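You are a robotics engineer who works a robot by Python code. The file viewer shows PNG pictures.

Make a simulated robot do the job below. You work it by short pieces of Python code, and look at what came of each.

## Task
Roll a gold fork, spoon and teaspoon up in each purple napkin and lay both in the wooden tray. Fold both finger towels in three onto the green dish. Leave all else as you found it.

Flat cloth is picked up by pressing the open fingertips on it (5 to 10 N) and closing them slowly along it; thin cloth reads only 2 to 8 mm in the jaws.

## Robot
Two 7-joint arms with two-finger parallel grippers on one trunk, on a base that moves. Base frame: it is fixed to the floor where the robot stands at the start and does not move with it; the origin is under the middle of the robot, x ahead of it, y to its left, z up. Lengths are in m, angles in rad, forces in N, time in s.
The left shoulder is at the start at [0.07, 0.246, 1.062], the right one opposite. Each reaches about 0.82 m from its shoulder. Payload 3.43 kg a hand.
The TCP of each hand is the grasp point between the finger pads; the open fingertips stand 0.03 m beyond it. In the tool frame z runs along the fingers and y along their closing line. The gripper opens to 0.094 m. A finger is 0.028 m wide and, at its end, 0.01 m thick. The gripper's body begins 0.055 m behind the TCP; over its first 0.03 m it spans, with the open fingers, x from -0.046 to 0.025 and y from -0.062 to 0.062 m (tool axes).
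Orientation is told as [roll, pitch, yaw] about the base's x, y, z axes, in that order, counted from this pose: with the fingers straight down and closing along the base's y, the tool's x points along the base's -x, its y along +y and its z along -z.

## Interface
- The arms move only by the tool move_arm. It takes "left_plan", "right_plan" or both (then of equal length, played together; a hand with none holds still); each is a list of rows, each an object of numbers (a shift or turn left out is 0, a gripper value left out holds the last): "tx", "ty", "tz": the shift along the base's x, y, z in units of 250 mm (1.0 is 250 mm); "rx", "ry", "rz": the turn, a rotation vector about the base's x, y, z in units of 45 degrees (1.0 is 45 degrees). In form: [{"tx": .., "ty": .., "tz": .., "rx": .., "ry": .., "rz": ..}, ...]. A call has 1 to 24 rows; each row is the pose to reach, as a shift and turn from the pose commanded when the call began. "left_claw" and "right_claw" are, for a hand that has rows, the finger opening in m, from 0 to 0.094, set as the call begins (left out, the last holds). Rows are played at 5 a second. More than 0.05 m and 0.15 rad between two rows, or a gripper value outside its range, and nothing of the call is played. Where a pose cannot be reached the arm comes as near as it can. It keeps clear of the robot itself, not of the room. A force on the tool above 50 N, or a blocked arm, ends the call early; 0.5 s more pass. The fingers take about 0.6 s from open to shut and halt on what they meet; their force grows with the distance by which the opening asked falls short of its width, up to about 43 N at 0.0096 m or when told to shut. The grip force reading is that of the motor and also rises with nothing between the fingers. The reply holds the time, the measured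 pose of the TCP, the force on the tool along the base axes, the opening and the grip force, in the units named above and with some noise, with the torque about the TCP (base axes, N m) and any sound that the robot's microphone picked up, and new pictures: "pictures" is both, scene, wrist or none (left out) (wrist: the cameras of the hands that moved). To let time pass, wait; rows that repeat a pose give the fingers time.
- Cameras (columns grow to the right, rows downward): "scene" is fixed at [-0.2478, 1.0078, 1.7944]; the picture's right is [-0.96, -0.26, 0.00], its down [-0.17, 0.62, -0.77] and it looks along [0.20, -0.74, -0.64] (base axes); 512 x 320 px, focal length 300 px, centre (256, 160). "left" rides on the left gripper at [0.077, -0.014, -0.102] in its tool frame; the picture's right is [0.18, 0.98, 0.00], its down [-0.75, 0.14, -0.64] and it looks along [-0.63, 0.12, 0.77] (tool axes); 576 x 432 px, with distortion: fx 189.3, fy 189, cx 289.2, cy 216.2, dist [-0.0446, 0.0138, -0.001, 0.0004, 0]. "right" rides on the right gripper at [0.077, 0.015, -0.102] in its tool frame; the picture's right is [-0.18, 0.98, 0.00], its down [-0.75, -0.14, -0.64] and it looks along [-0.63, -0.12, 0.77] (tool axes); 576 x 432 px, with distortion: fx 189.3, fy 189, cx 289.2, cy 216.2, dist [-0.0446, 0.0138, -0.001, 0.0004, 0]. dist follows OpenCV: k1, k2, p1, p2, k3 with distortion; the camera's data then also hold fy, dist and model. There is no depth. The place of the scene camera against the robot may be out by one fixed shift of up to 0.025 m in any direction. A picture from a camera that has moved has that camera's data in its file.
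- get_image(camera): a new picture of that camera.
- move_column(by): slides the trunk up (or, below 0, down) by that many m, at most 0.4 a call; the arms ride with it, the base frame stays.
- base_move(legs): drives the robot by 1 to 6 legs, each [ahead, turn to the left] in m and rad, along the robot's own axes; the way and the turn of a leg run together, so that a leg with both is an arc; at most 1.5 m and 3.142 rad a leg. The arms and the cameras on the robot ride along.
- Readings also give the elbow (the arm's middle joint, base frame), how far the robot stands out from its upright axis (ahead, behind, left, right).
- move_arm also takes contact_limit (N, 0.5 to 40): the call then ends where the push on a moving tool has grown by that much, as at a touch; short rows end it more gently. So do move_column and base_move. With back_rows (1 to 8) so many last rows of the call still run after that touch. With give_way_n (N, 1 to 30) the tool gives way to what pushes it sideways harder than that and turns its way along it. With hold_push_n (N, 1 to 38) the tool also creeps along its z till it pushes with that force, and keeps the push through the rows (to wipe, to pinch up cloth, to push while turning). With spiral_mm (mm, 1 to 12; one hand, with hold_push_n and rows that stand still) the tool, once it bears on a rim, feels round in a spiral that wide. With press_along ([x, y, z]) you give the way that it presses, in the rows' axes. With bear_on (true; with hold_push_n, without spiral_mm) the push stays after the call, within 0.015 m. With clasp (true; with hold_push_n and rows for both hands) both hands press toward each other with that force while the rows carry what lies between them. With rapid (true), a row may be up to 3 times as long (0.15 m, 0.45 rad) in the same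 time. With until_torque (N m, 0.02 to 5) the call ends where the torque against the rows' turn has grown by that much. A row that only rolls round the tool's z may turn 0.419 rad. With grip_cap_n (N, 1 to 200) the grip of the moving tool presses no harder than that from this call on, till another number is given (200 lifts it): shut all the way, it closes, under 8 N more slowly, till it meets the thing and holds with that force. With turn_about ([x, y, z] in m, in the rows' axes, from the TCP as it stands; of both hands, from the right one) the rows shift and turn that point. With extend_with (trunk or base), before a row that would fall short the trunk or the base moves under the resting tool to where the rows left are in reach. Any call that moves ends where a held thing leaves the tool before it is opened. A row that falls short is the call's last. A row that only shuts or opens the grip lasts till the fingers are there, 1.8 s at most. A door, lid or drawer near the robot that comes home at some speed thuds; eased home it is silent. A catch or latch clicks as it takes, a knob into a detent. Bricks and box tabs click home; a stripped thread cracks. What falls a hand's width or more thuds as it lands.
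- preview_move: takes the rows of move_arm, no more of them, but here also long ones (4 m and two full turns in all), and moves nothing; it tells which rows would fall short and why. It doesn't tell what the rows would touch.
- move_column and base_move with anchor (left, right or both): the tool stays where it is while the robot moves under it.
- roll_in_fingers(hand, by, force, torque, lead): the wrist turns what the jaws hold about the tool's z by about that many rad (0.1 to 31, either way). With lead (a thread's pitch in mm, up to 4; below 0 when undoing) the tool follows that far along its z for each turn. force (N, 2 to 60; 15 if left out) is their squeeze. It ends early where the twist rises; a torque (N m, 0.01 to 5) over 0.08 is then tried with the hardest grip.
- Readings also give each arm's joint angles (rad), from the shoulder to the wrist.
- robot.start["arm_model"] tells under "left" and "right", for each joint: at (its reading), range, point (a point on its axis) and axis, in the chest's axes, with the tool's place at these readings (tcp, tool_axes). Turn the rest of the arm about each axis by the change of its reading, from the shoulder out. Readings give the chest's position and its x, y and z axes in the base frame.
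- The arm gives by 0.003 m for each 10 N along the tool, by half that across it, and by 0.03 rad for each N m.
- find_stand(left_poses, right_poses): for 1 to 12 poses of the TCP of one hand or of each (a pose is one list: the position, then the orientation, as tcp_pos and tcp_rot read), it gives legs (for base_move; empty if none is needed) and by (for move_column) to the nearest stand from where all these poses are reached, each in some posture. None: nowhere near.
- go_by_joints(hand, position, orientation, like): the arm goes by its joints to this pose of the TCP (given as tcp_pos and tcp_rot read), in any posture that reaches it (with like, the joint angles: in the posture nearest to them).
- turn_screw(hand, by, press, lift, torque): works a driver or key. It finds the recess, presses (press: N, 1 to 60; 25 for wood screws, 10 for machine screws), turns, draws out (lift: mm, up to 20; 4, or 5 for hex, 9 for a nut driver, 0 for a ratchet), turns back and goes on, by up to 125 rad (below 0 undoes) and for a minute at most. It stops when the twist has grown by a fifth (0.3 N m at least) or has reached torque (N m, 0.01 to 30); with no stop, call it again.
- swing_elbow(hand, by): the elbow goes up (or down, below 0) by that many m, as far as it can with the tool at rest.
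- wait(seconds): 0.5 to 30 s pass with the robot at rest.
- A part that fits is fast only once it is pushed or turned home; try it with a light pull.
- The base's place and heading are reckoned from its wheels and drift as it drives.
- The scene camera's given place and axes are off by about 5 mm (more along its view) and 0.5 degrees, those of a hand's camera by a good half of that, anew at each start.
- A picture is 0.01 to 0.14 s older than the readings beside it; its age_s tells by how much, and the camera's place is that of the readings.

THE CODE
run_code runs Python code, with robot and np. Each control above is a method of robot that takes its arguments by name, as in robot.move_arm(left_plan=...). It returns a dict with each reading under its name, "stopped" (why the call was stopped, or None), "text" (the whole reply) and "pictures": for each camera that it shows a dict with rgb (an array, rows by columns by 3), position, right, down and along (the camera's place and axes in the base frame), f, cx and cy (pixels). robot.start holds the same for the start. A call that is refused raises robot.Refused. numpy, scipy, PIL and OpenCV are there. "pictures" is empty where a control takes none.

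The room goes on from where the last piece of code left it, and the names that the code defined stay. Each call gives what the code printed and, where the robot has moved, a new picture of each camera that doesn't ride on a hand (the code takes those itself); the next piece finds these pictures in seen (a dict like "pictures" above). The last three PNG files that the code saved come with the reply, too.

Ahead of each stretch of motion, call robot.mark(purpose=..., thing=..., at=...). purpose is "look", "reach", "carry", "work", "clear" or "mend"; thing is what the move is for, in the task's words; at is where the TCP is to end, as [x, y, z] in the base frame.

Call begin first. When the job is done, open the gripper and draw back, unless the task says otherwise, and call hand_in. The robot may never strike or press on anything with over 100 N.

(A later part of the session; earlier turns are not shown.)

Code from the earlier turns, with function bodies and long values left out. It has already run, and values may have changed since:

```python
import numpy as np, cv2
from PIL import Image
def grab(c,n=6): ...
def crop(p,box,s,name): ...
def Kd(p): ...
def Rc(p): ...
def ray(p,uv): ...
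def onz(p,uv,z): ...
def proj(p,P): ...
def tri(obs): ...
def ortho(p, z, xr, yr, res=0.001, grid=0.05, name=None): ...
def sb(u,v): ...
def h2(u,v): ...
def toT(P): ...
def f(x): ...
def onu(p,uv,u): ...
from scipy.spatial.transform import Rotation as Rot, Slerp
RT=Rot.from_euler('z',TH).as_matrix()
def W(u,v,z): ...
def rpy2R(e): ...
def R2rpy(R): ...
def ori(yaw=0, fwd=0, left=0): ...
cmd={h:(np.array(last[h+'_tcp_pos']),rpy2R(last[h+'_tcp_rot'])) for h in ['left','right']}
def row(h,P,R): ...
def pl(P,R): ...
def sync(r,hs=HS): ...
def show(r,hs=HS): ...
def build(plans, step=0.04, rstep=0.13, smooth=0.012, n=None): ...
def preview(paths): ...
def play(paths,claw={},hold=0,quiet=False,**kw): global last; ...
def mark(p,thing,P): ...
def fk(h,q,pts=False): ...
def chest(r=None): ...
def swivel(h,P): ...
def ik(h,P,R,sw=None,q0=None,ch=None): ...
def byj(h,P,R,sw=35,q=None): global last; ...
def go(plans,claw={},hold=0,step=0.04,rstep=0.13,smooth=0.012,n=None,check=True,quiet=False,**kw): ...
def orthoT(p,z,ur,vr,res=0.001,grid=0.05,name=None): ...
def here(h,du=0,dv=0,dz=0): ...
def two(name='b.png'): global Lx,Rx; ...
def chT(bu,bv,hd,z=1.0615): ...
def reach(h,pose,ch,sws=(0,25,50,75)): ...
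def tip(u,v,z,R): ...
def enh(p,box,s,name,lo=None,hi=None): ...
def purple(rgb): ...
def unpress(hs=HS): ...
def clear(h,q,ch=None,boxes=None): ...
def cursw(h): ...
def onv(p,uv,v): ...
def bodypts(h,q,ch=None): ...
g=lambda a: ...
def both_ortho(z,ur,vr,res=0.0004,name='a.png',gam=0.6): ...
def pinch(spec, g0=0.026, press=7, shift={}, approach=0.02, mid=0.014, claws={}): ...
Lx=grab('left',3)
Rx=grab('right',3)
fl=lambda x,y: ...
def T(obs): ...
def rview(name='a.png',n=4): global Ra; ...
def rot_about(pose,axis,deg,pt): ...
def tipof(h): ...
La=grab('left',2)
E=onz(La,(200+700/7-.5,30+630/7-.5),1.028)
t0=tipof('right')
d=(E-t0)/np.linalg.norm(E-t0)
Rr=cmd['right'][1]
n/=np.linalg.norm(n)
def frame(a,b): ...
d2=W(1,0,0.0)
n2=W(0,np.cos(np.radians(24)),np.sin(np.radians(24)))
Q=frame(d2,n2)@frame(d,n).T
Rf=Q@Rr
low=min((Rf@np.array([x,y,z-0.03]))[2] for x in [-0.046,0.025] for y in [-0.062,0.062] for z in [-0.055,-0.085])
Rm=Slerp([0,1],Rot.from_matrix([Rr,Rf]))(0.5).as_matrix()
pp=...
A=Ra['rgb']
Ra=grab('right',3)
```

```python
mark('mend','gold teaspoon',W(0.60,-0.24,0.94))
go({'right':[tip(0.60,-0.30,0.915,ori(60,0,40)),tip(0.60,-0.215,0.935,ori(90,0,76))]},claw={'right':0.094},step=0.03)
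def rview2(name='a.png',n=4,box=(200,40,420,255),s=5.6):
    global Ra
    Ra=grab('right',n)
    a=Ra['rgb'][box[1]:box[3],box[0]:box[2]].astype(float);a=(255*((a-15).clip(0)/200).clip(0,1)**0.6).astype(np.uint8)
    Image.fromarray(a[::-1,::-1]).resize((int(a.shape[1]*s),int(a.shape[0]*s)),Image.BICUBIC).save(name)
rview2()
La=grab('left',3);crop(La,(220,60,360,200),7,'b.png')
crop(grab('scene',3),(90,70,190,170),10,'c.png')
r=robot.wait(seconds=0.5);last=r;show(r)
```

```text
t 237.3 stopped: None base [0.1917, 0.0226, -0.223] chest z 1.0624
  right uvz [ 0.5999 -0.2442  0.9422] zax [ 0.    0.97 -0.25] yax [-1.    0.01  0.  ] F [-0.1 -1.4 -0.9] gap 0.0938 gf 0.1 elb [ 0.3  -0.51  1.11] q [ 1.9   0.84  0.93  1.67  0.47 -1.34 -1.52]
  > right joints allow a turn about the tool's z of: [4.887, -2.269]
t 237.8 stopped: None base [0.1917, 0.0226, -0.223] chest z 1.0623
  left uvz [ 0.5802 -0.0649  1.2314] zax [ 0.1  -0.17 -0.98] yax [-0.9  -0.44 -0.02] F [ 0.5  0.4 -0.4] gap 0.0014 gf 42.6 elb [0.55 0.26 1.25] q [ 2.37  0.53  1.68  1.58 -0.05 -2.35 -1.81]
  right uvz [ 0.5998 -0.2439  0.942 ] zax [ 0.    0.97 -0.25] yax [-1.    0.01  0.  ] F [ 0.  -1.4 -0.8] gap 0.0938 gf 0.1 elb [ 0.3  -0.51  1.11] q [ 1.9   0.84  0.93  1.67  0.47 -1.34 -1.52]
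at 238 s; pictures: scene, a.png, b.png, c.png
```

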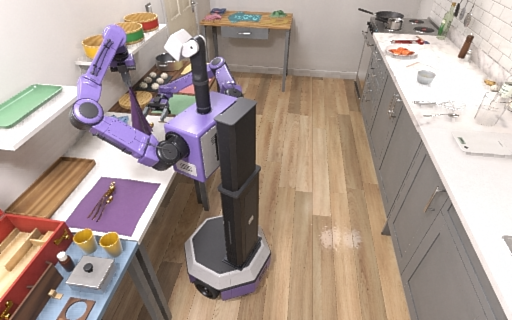

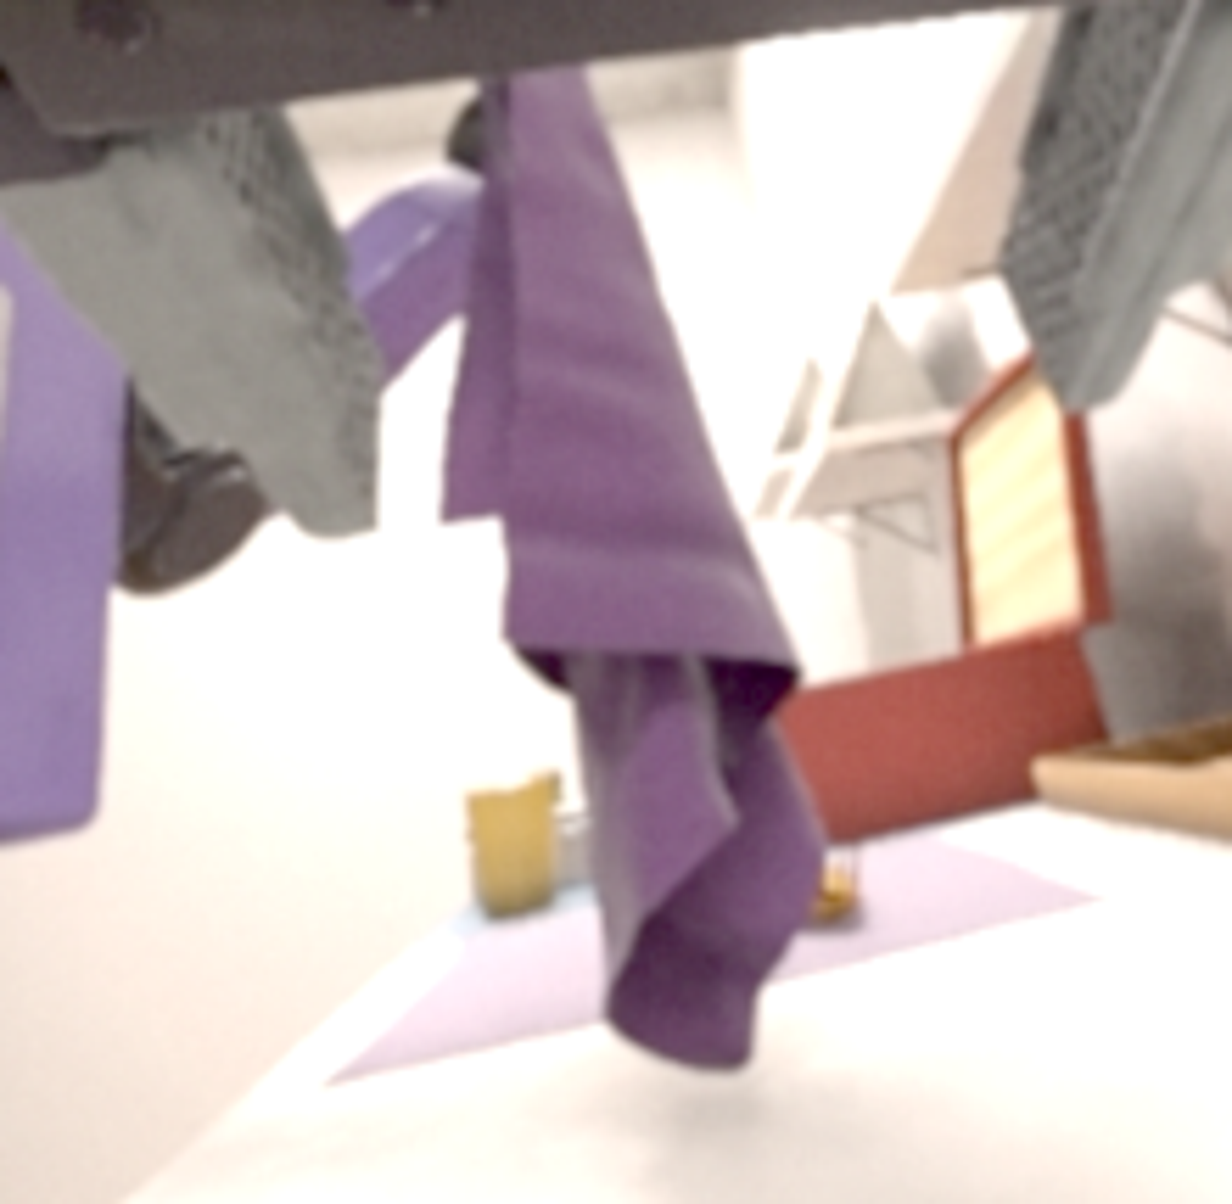

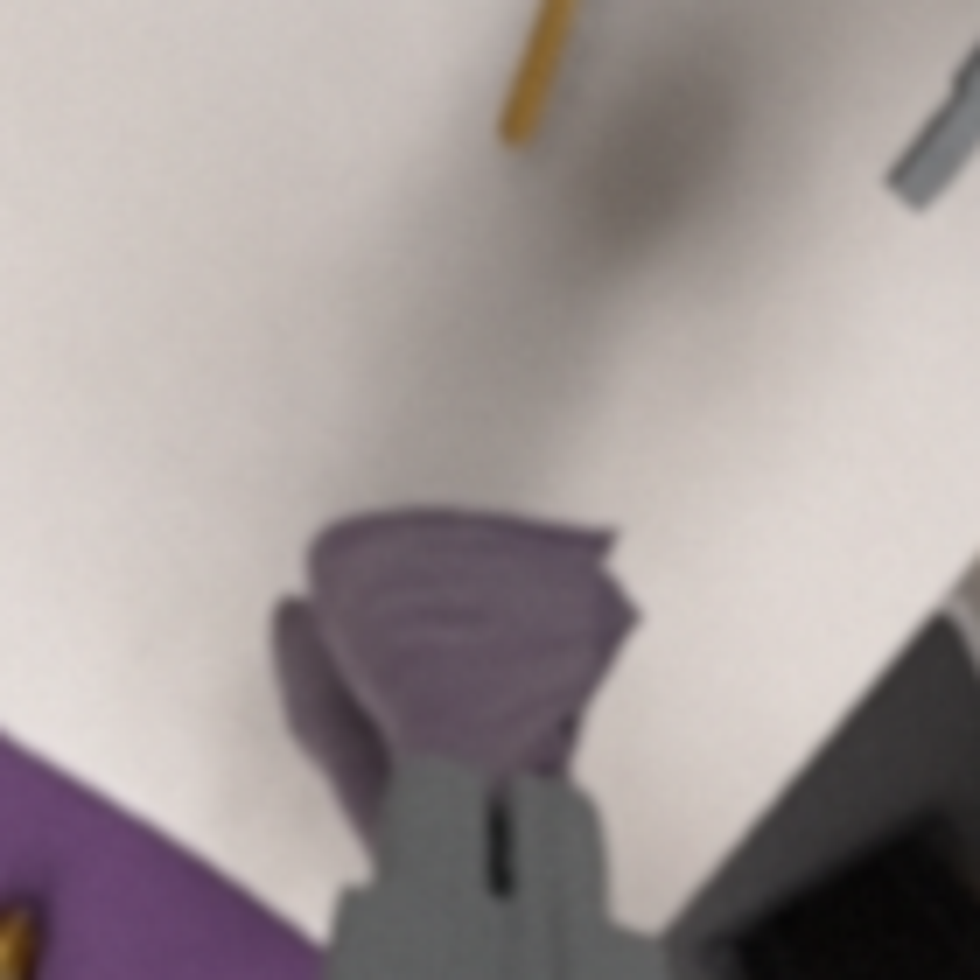

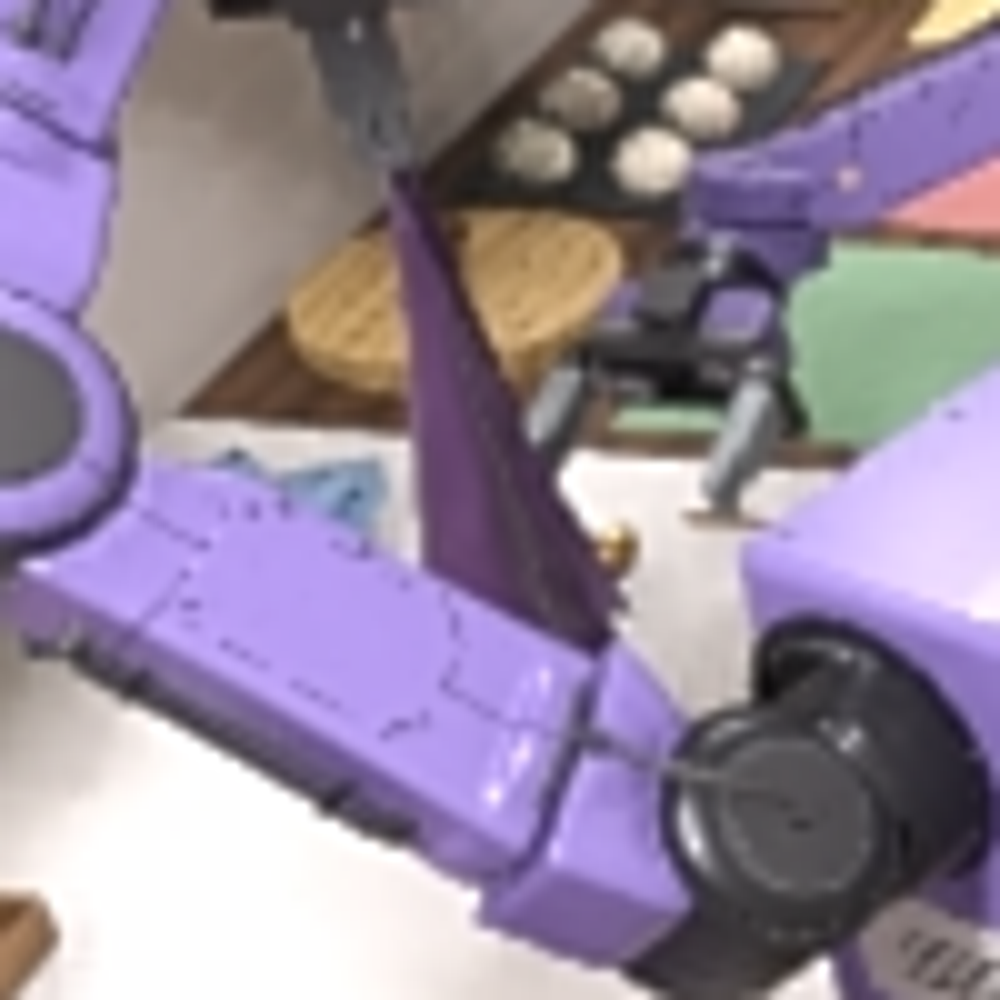

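```python
two('b.png')
S=grab('scene',6)
crop(S,(120,40,420,280),4,'a.png')
show(last)
print(cmd)
```

```text
t 237.8 stopped: None base [0.1917, 0.0226, -0.223] chest z 1.0623
  left uvz [ 0.5802 -0.0649  1.2314] zax [ 0.1  -0.17 -0.98] yax [-0.9  -0.44 -0.02] F [ 0.5  0.4 -0.4] gap 0.0014 gf 42.6 elb [0.55 0.26 1.25] q [ 2.37  0.53  1.68  1.58 -0.05 -2.35 -1.81]
  right uvz [ 0.5998 -0.2439  0.942 ] zax [ 0.    0.97 -0.25] yax [-1.    0.01  0.  ] F [ 0.  -1.4 -0.8] gap 0.0938 gf 0.1 elb [ 0.3  -0.51  1.11] q [ 1.9   0.84  0.93  1.67  0.47 -1.34 -1.52]
{'left': (array([0.5839, 0.0061, 1.231 ]), array([[ 0.5289, -0.8393,  0.1254],
       [-0.8248, -0.5432, -0.1567],
       [ 0.1996, -0.0206, -0.9797]])), 'right': (array([ 0.6253, -0.1692,  0.9423]), array([[ 0.0295, -0.9925, -0.1182],
       [-0.2401, -0.1219,  0.9631],
       [-0.9703,  0.    , -0.2419]]))}
at 238 s; pictures: b.png, a.png
```

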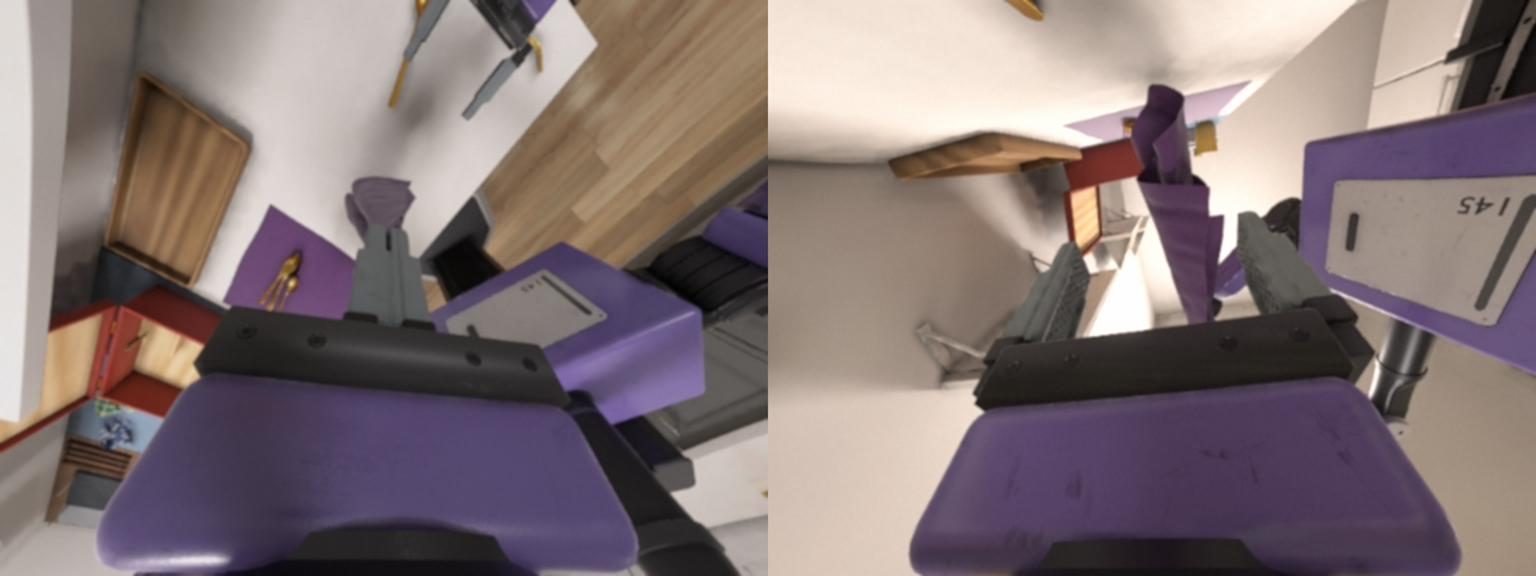

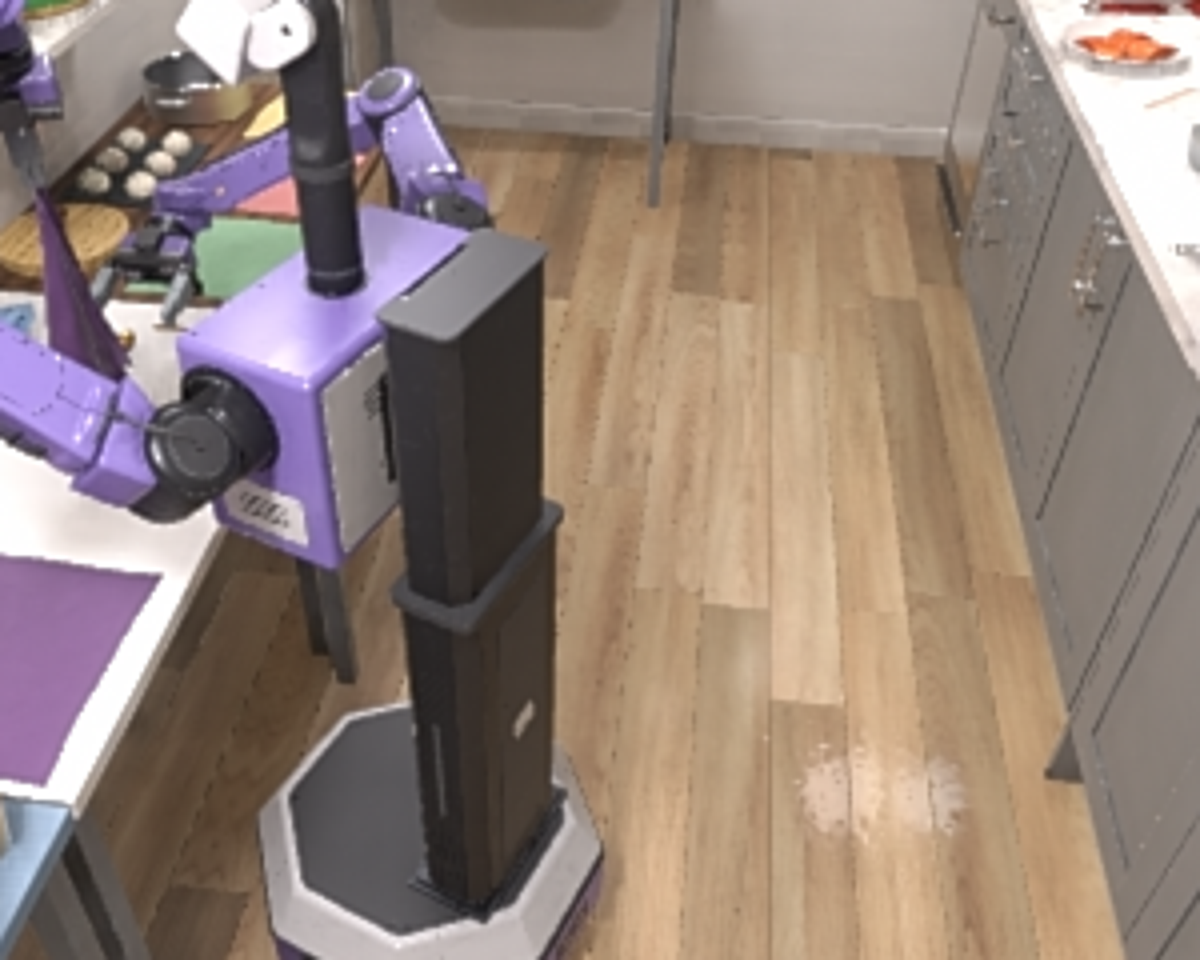

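```python
rview('a.png',8)
crop(S,(40,40,200,220),7,'b.png')
crop(Lx,(200,80,380,220),7,'c.png')
```

```text
at 238 s; pictures: a.png, b.png, c.png
```

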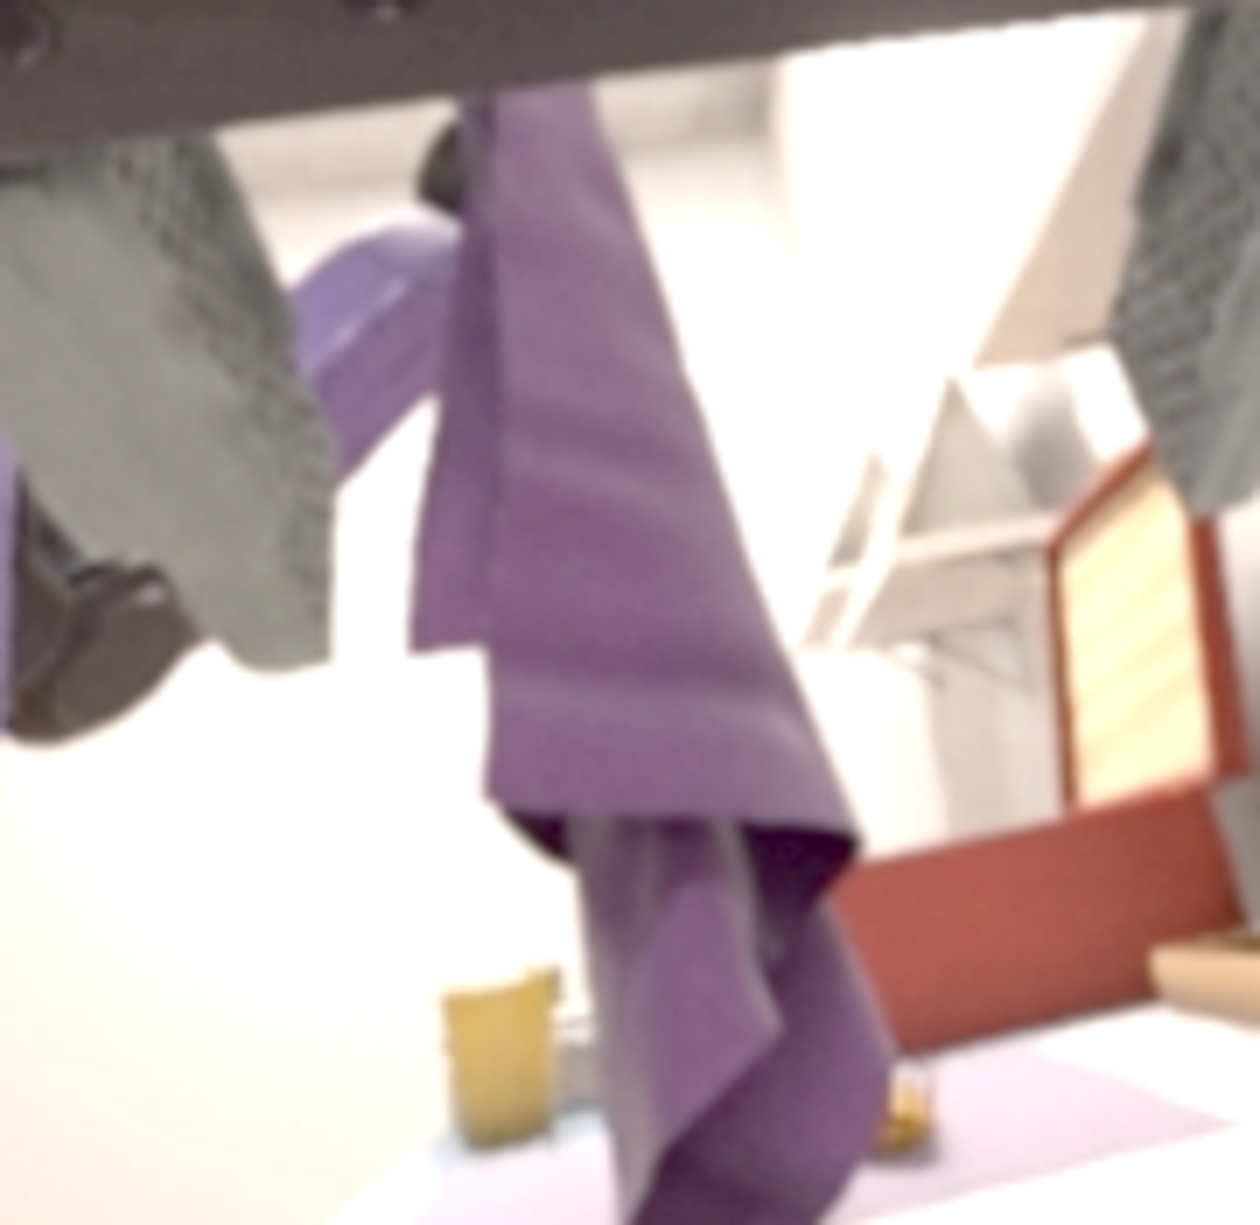

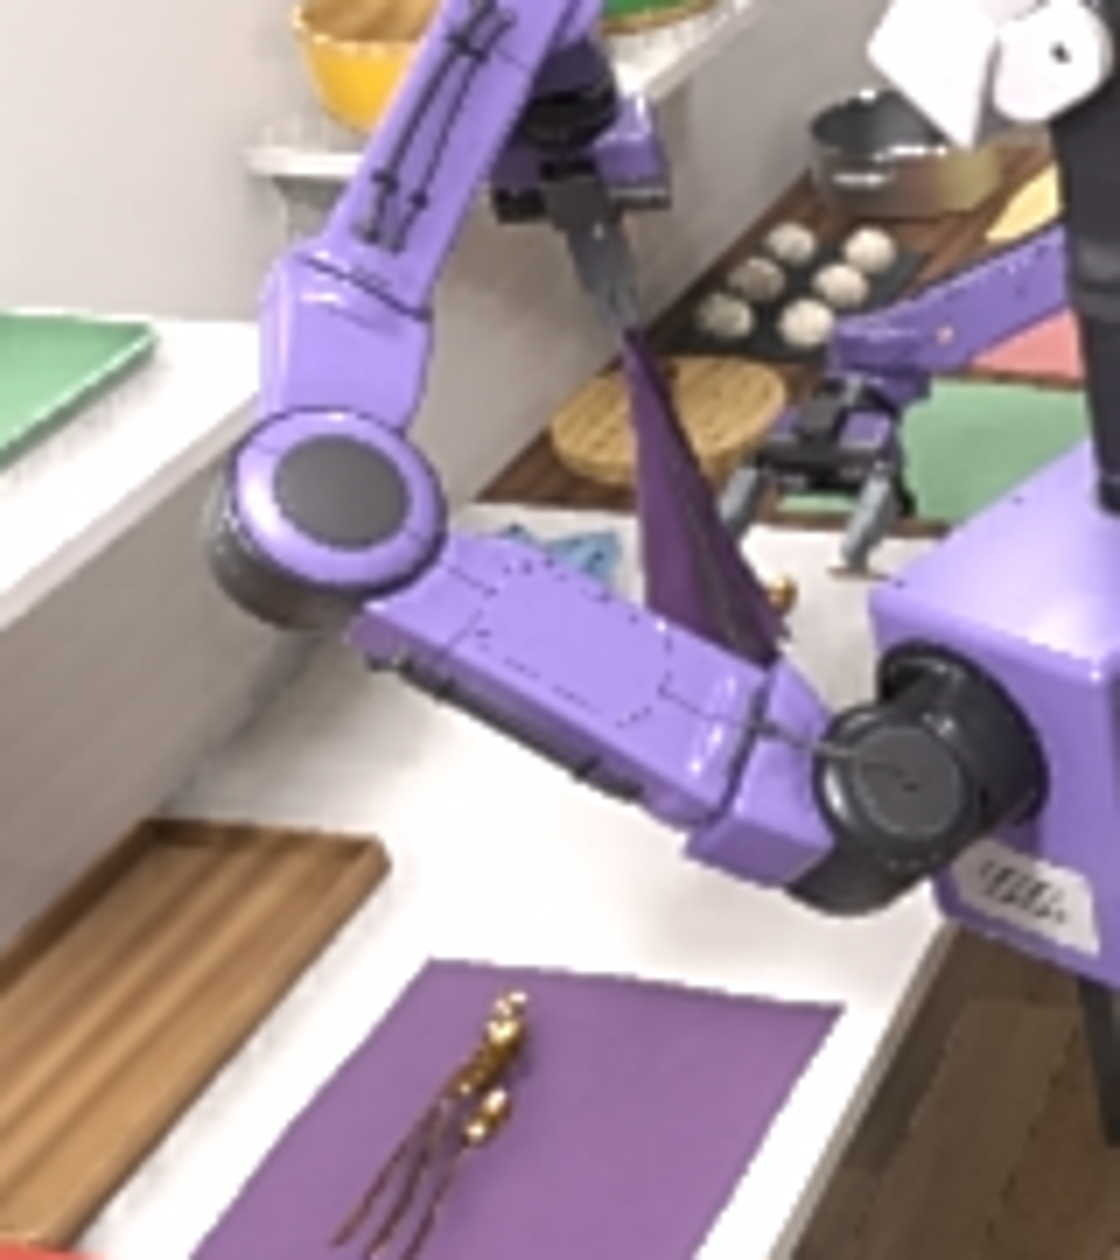

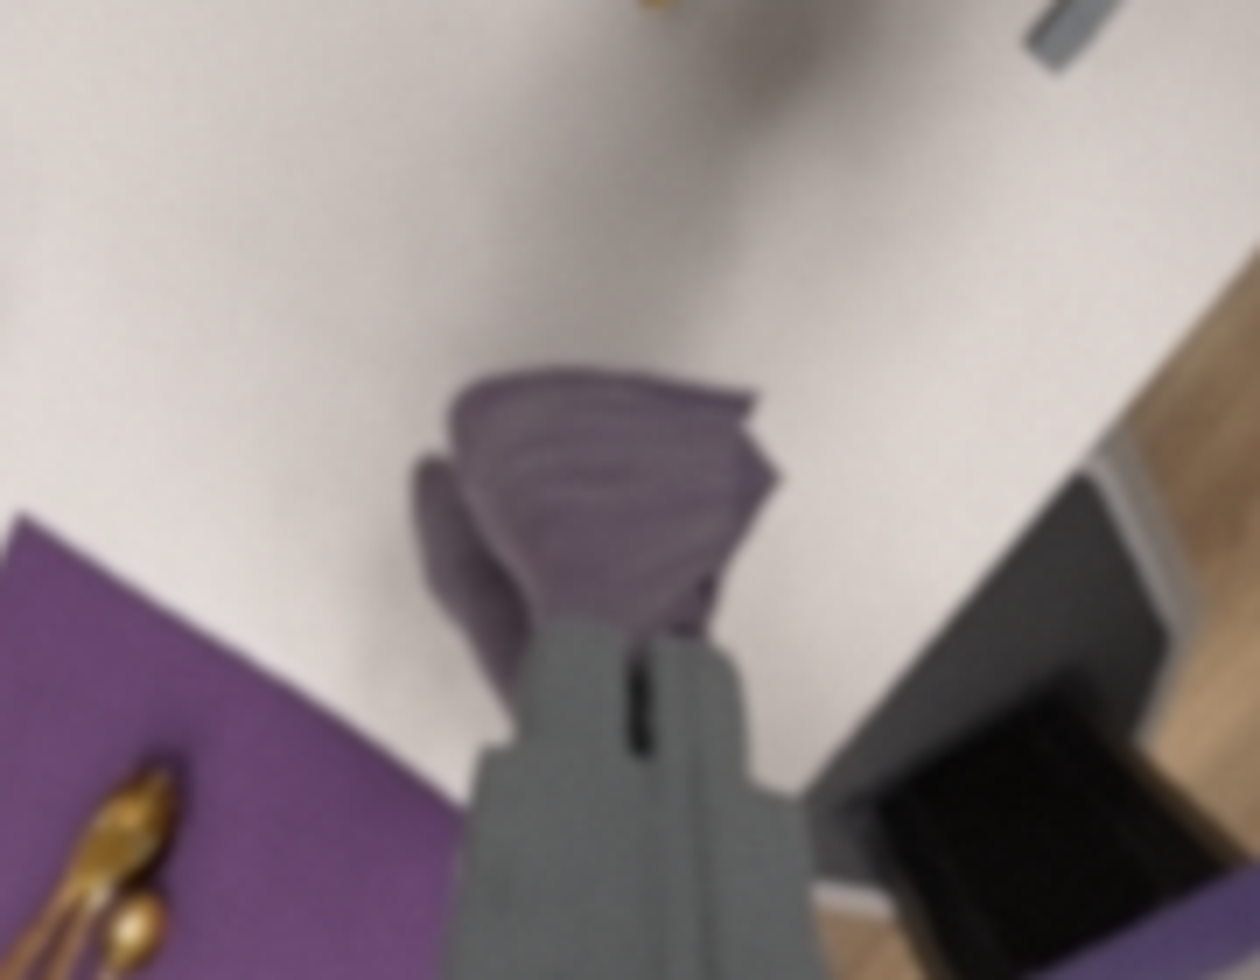

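```python
lf=lambda x,y:(200+x/7-0.5,80+y/7-0.5)
for nm,a,b in [('A',(488,797),(760,393)),('B',(412,652),(782,477)),('Afar',(860,835),(455,400))]:
    print(nm,T([(Ra,*fl(*a)),(Lx,*lf(*b))]) if False else '')
```

```text
A 
B 
Afar
at 238 s; pictures: none, as the robot has not moved
```

```python
for nm,a,b in [('A',(488,797),(760,393)),('B',(412,652),(782,477)),('Afar',(860,835),(455,400)),('bulge',(895,1060),(420,465))]:
    print(nm,T([(Ra,fl(*a)),(Lx,lf(*b))]))
crop(Lx,(60,0,480,300),3,'a.png')
a=Rx['rgb'][0:200,80:420]
Image.fromarray(a[::-1,::-1]).resize((1360,800),Image.BICUBIC).save('b.png')
```

```text
A (array([ 0.5521, -0.105 ,  0.9172]), array([0.0019, 0.0019]))
B (array([ 0.5377, -0.0915,  0.9479]), array([0.0014, 0.0014]))
Afar (array([ 0.6247, -0.0461,  0.9008]), array([0.0029, 0.0029]))
bulge (array([ 0.6254, -0.0141,  0.853 ]), array([0.0018, 0.0018]))
at 238 s; pictures: a.png, b.png
```

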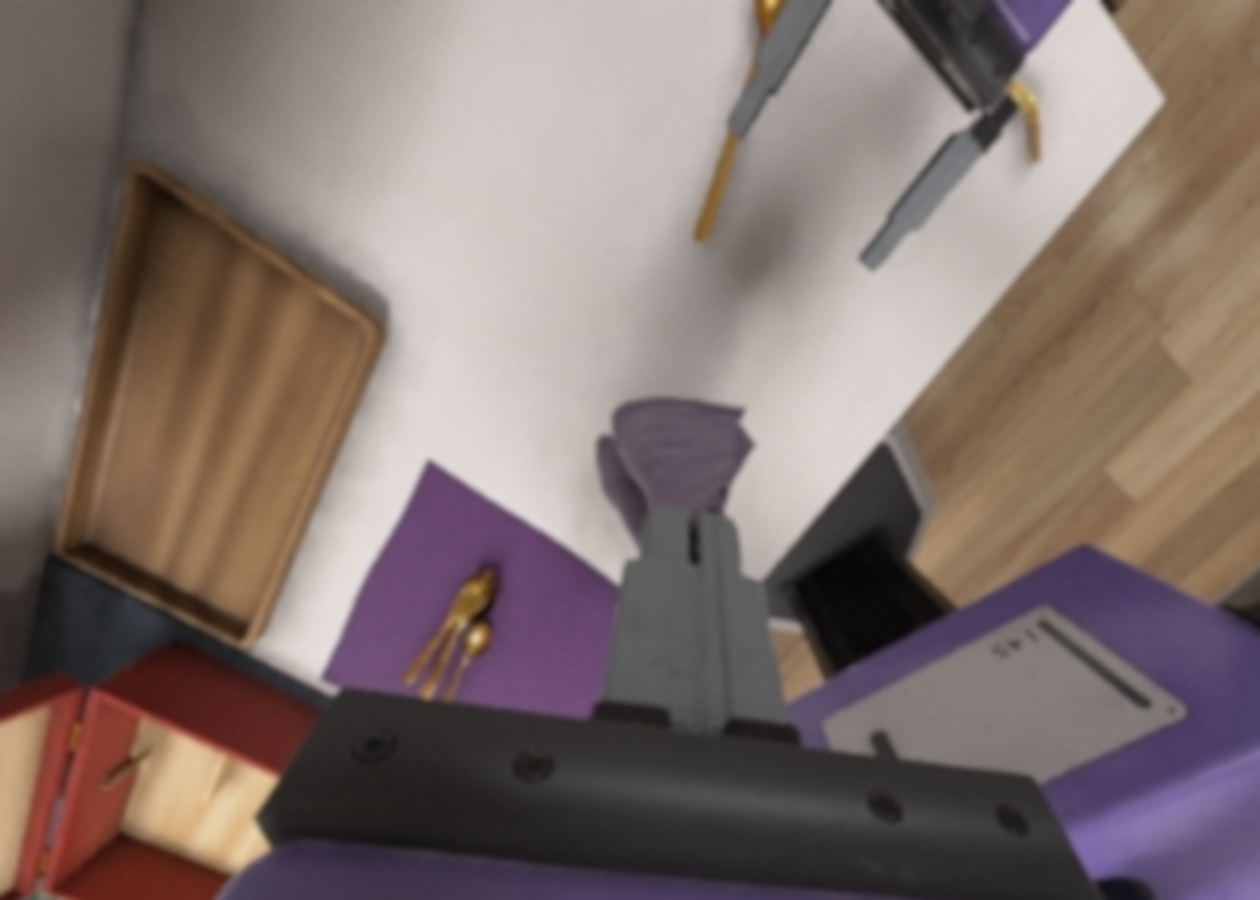

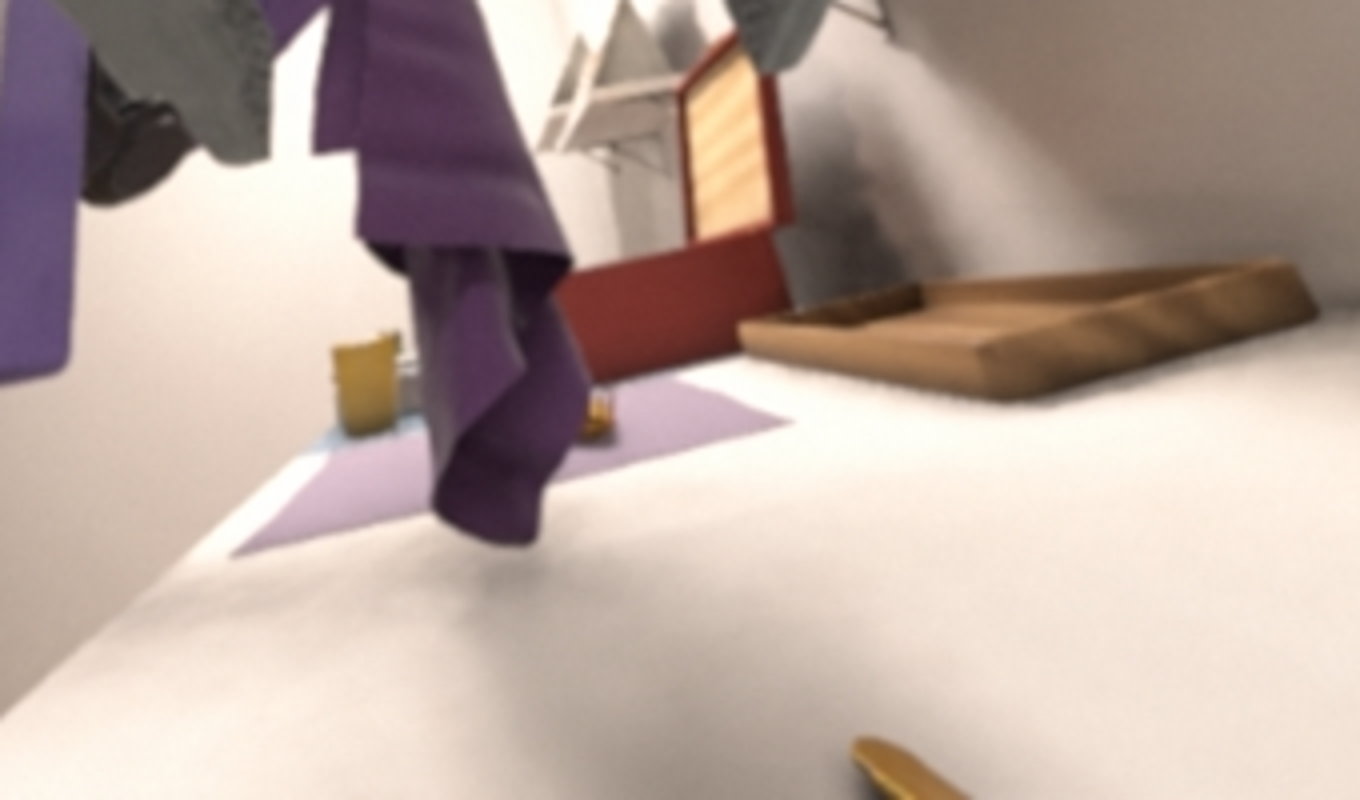

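```python
print(toT(onz(Lx,lf(600,368),0.912)),toT(onz(Lx,lf(760,393),0.917)),toT(onz(Lx,lf(680,378),0.914)))
l3=lambda x,y:(60+x/3-0.5,y/3-0.5)
print('spoon end',toT(onz(Lx,l3(702,238),0.806)),toT(onz(Lx,l3(733,140),0.808)),toT(onz(Lx,l3(765,10),0.805)))
Lp=rot_about(cmd['left'],np.array([0,0,1.]),62,cmd['left'][0]+0.03*cmd['left'][1][:,2])
pl={'right':[tip(0.672,-0.283,0.865,ori(108))],'left':[Lp]}
print(preview(build(pl)))
q=ik('right',*tip(0.72,-0.37,0.805,ori(135)),sw=cursw('right'));print(q)
```

```text
[ 0.5968 -0.0815  0.912 ] [ 0.554  -0.1047  0.917 ] [ 0.5758 -0.0936  0.914 ]
spoon end [ 0.6452 -0.1813  0.806 ] [ 0.663  -0.2431  0.808 ] [ 0.6888 -0.3114  0.805 ]
every row is in reach
(array([ 1.7634,  0.4174,  1.1097,  1.1333, -0.7803, -1.5598, -1.6096]), np.float64(3.0458803194352896e-07), array([[ 0.2193, -0.1652,  1.0624],
       [ 0.2041, -0.2327,  1.0624],
       [ 0.2724, -0.2842,  1.0776],
       [ 0.4499, -0.3834,  1.1021],
       [ 0.5582, -0.3671,  1.0838],
       [ 0.7597, -0.2796,  1.025 ],
       [ 0.7597, -0.2796,  0.97  ]]), np.float64(66.27977166257696))
at 238 s; pictures: scene
```

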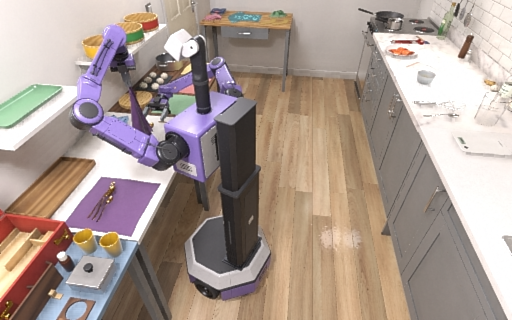

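```python
tg=tip(0.681,-0.289,0.85,ori(108.5))
mark('mend','gold spoon',tg[0])
go({'right':[tg],'left':[Lp]},claw={'right':0.04})
two('b.png')
Image.fromarray(orthoT(Rx,0.806,(0.42,0.84),(-0.47,-0.12),res=0.0004,grid=0.02)).save('a.png')
```

```text
t 240.6 stopped: None base [0.1917, 0.0226, -0.223] chest z 1.0628
  right uvz [ 0.6808 -0.2894  0.8803] zax [ 0.  0. -1.] yax [-0.95 -0.32 -0.  ] F [-0.2 -1.6  0.5] gap 0.0399 gf 0.1 elb [ 0.39 -0.36  1.22] q [ 2.25  0.16  0.58  1.45 -0.31 -1.2  -1.25]
  left uvz [ 0.5776 -0.0709  1.2314] zax [ 0.2   0.02 -0.98] yax [-0.04 -1.   -0.03] F [ 0.2  1.1 -1. ] gap 0.0014 gf 43.0 elb [0.48 0.24 1.32] q [ 2.72  0.37  1.25  1.52  0.07 -2.24 -0.99]
  > left joints allow a turn about the tool's z of: [2.618, -4.189]
  > right joints allow a turn about the tool's z of: [2.618, -2.269]
at 242 s; pictures: scene, b.png, a.png
```

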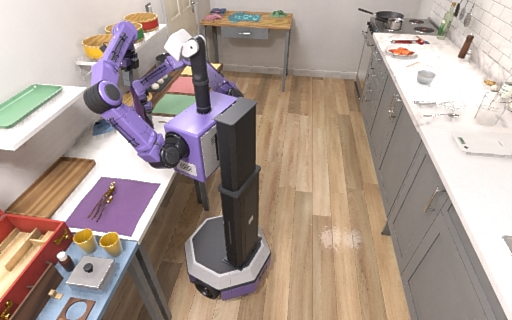

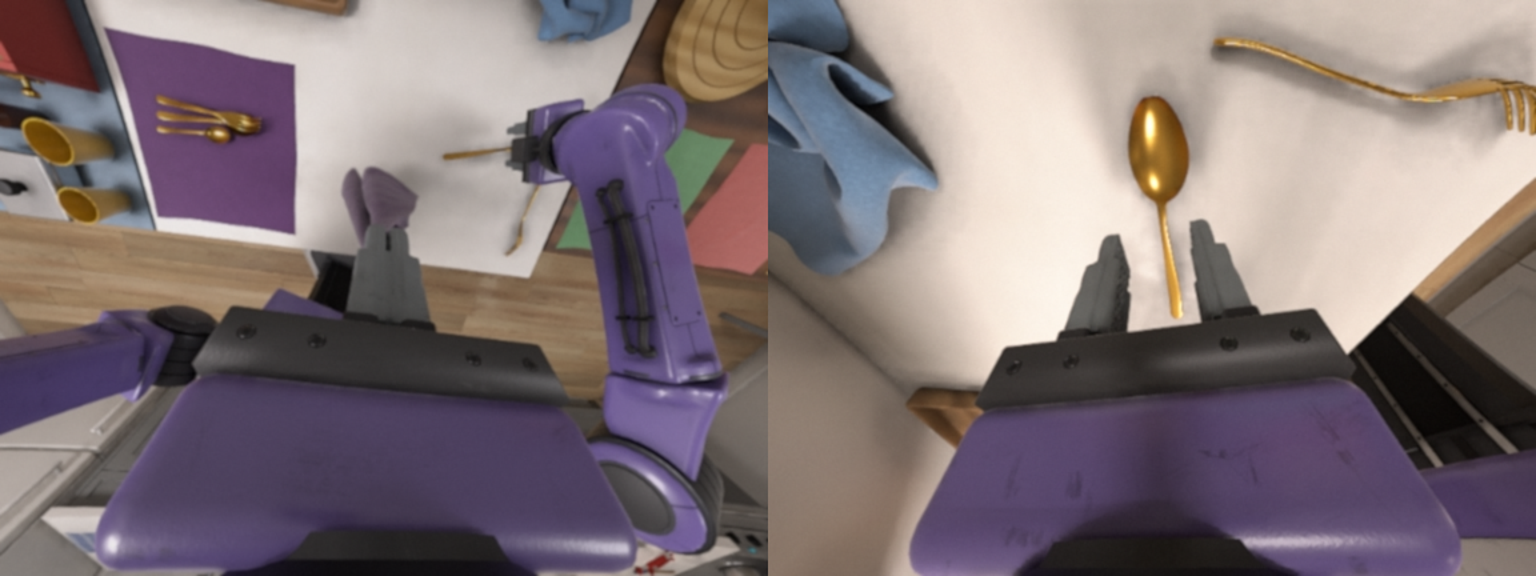

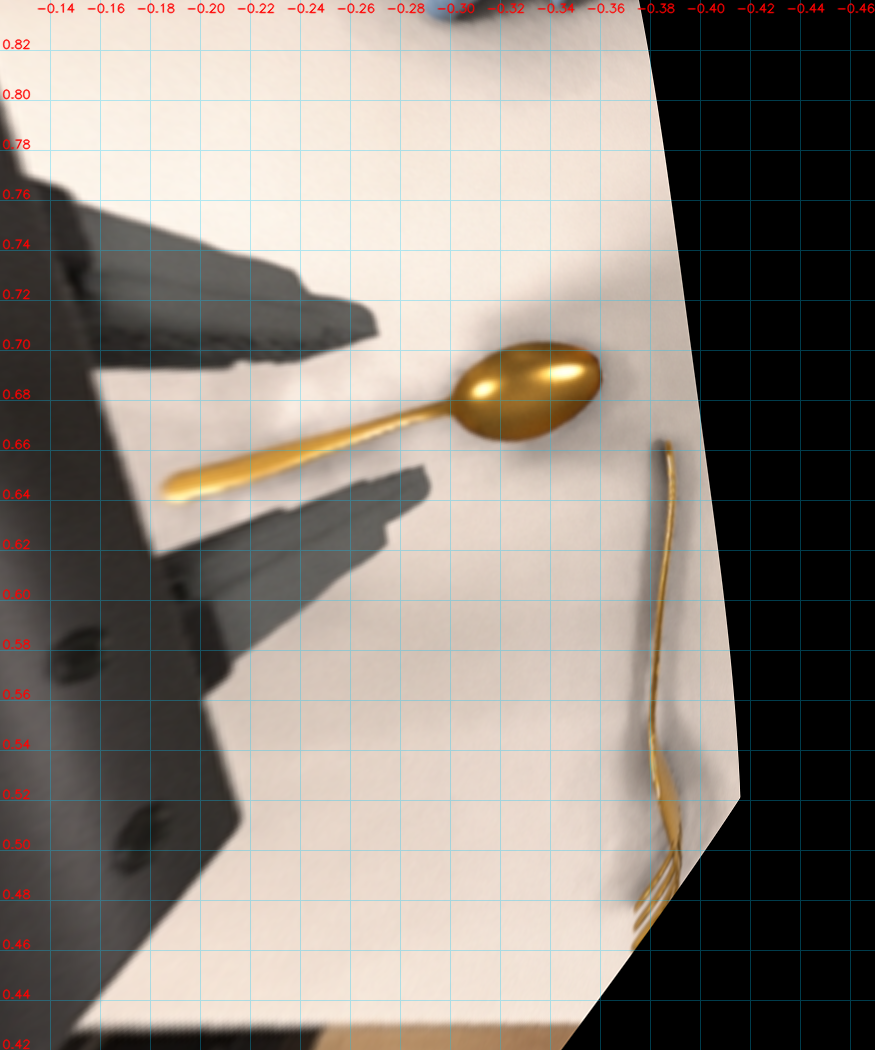

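```python
R=ori(105.6)
g=tip(0.673,-0.281,0.8030,R)
mark('reach','gold spoon',g[0])
go({'right':[tip(0.673,-0.281,0.825,R),g]},step=0.025,quiet=True)
r=play({'right':[g]},claw={'right':0.0},hold=1)
R2=ori(135)
e=tip(0.72,-0.365,0.8045,R2)
mark('carry','gold spoon',e[0])
go({'right':[tip(0.675,-0.285,0.822,R),tip(0.718,-0.362,0.822,R2),e]},step=0.03)
```

```text
t 243.7 stopped: None base [0.1917, 0.0226, -0.223] chest z 1.0628
  right uvz [ 0.6731 -0.2807  0.8328] zax [ 0.  0. -1.] yax [-0.96 -0.27  0.  ] F [ 0.  -1.5  0.8] gap 0.0056 gf 42.7 elb [ 0.4  -0.36  1.21] q [ 2.19  0.12  0.54  1.48 -0.36 -1.06 -1.21]
  > right joints allow a turn about the tool's z of: [2.443, -2.269]
t 245.5 stopped: None base [0.1917, 0.0226, -0.223] chest z 1.0628
  right uvz [ 0.7204 -0.3649  0.8346] zax [-0. -0. -1.] yax [-0.71 -0.71  0.  ] F [ 0.4 -1.4  0.8] gap 0.0056 gf 42.7 elb [ 0.41 -0.39  1.16] q [ 1.98  0.24  0.65  1.14 -0.42 -1.3  -1.82]
  > right joints allow a turn about the tool's z of: [5.236, -1.396]
at 246 s; pictures: scene
```

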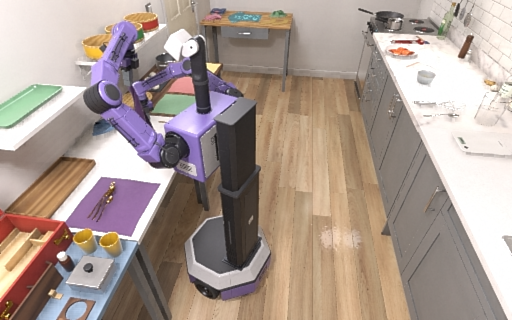

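```python
Rh=ori(90,0,76)
tg=tip(0.600,-0.165,0.925,Rh)
mark('mend','purple napkin',tg[0])
play({'right':[cmd['right']]},claw={'right':0.03},quiet=True)
go({'right':[tip(0.72,-0.365,0.845,R2),tip(0.66,-0.27,0.915,ori(110,0,38)),tg]})
two('b.png');rview('a.png',6);crop(Lx,(200,80,380,220),7,'c.png')
```

```text
t 249.3 stopped: None base [0.1917, 0.0226, -0.223] chest z 1.0619
  right uvz [ 0.6005 -0.194   0.9328] zax [ 0.    0.97 -0.25] yax [-1.  0.  0.] F [ 0.3 -1.6 -0.8] gap 0.0294 gf 0.1 elb [ 0.32 -0.5   1.11] q [ 1.87  0.77  0.95  1.73  0.46 -1.18 -1.6 ]
  > right joints allow a turn about the tool's z of: [4.887, -2.269]
at 249 s; pictures: scene, b.png, a.png, c.png
```

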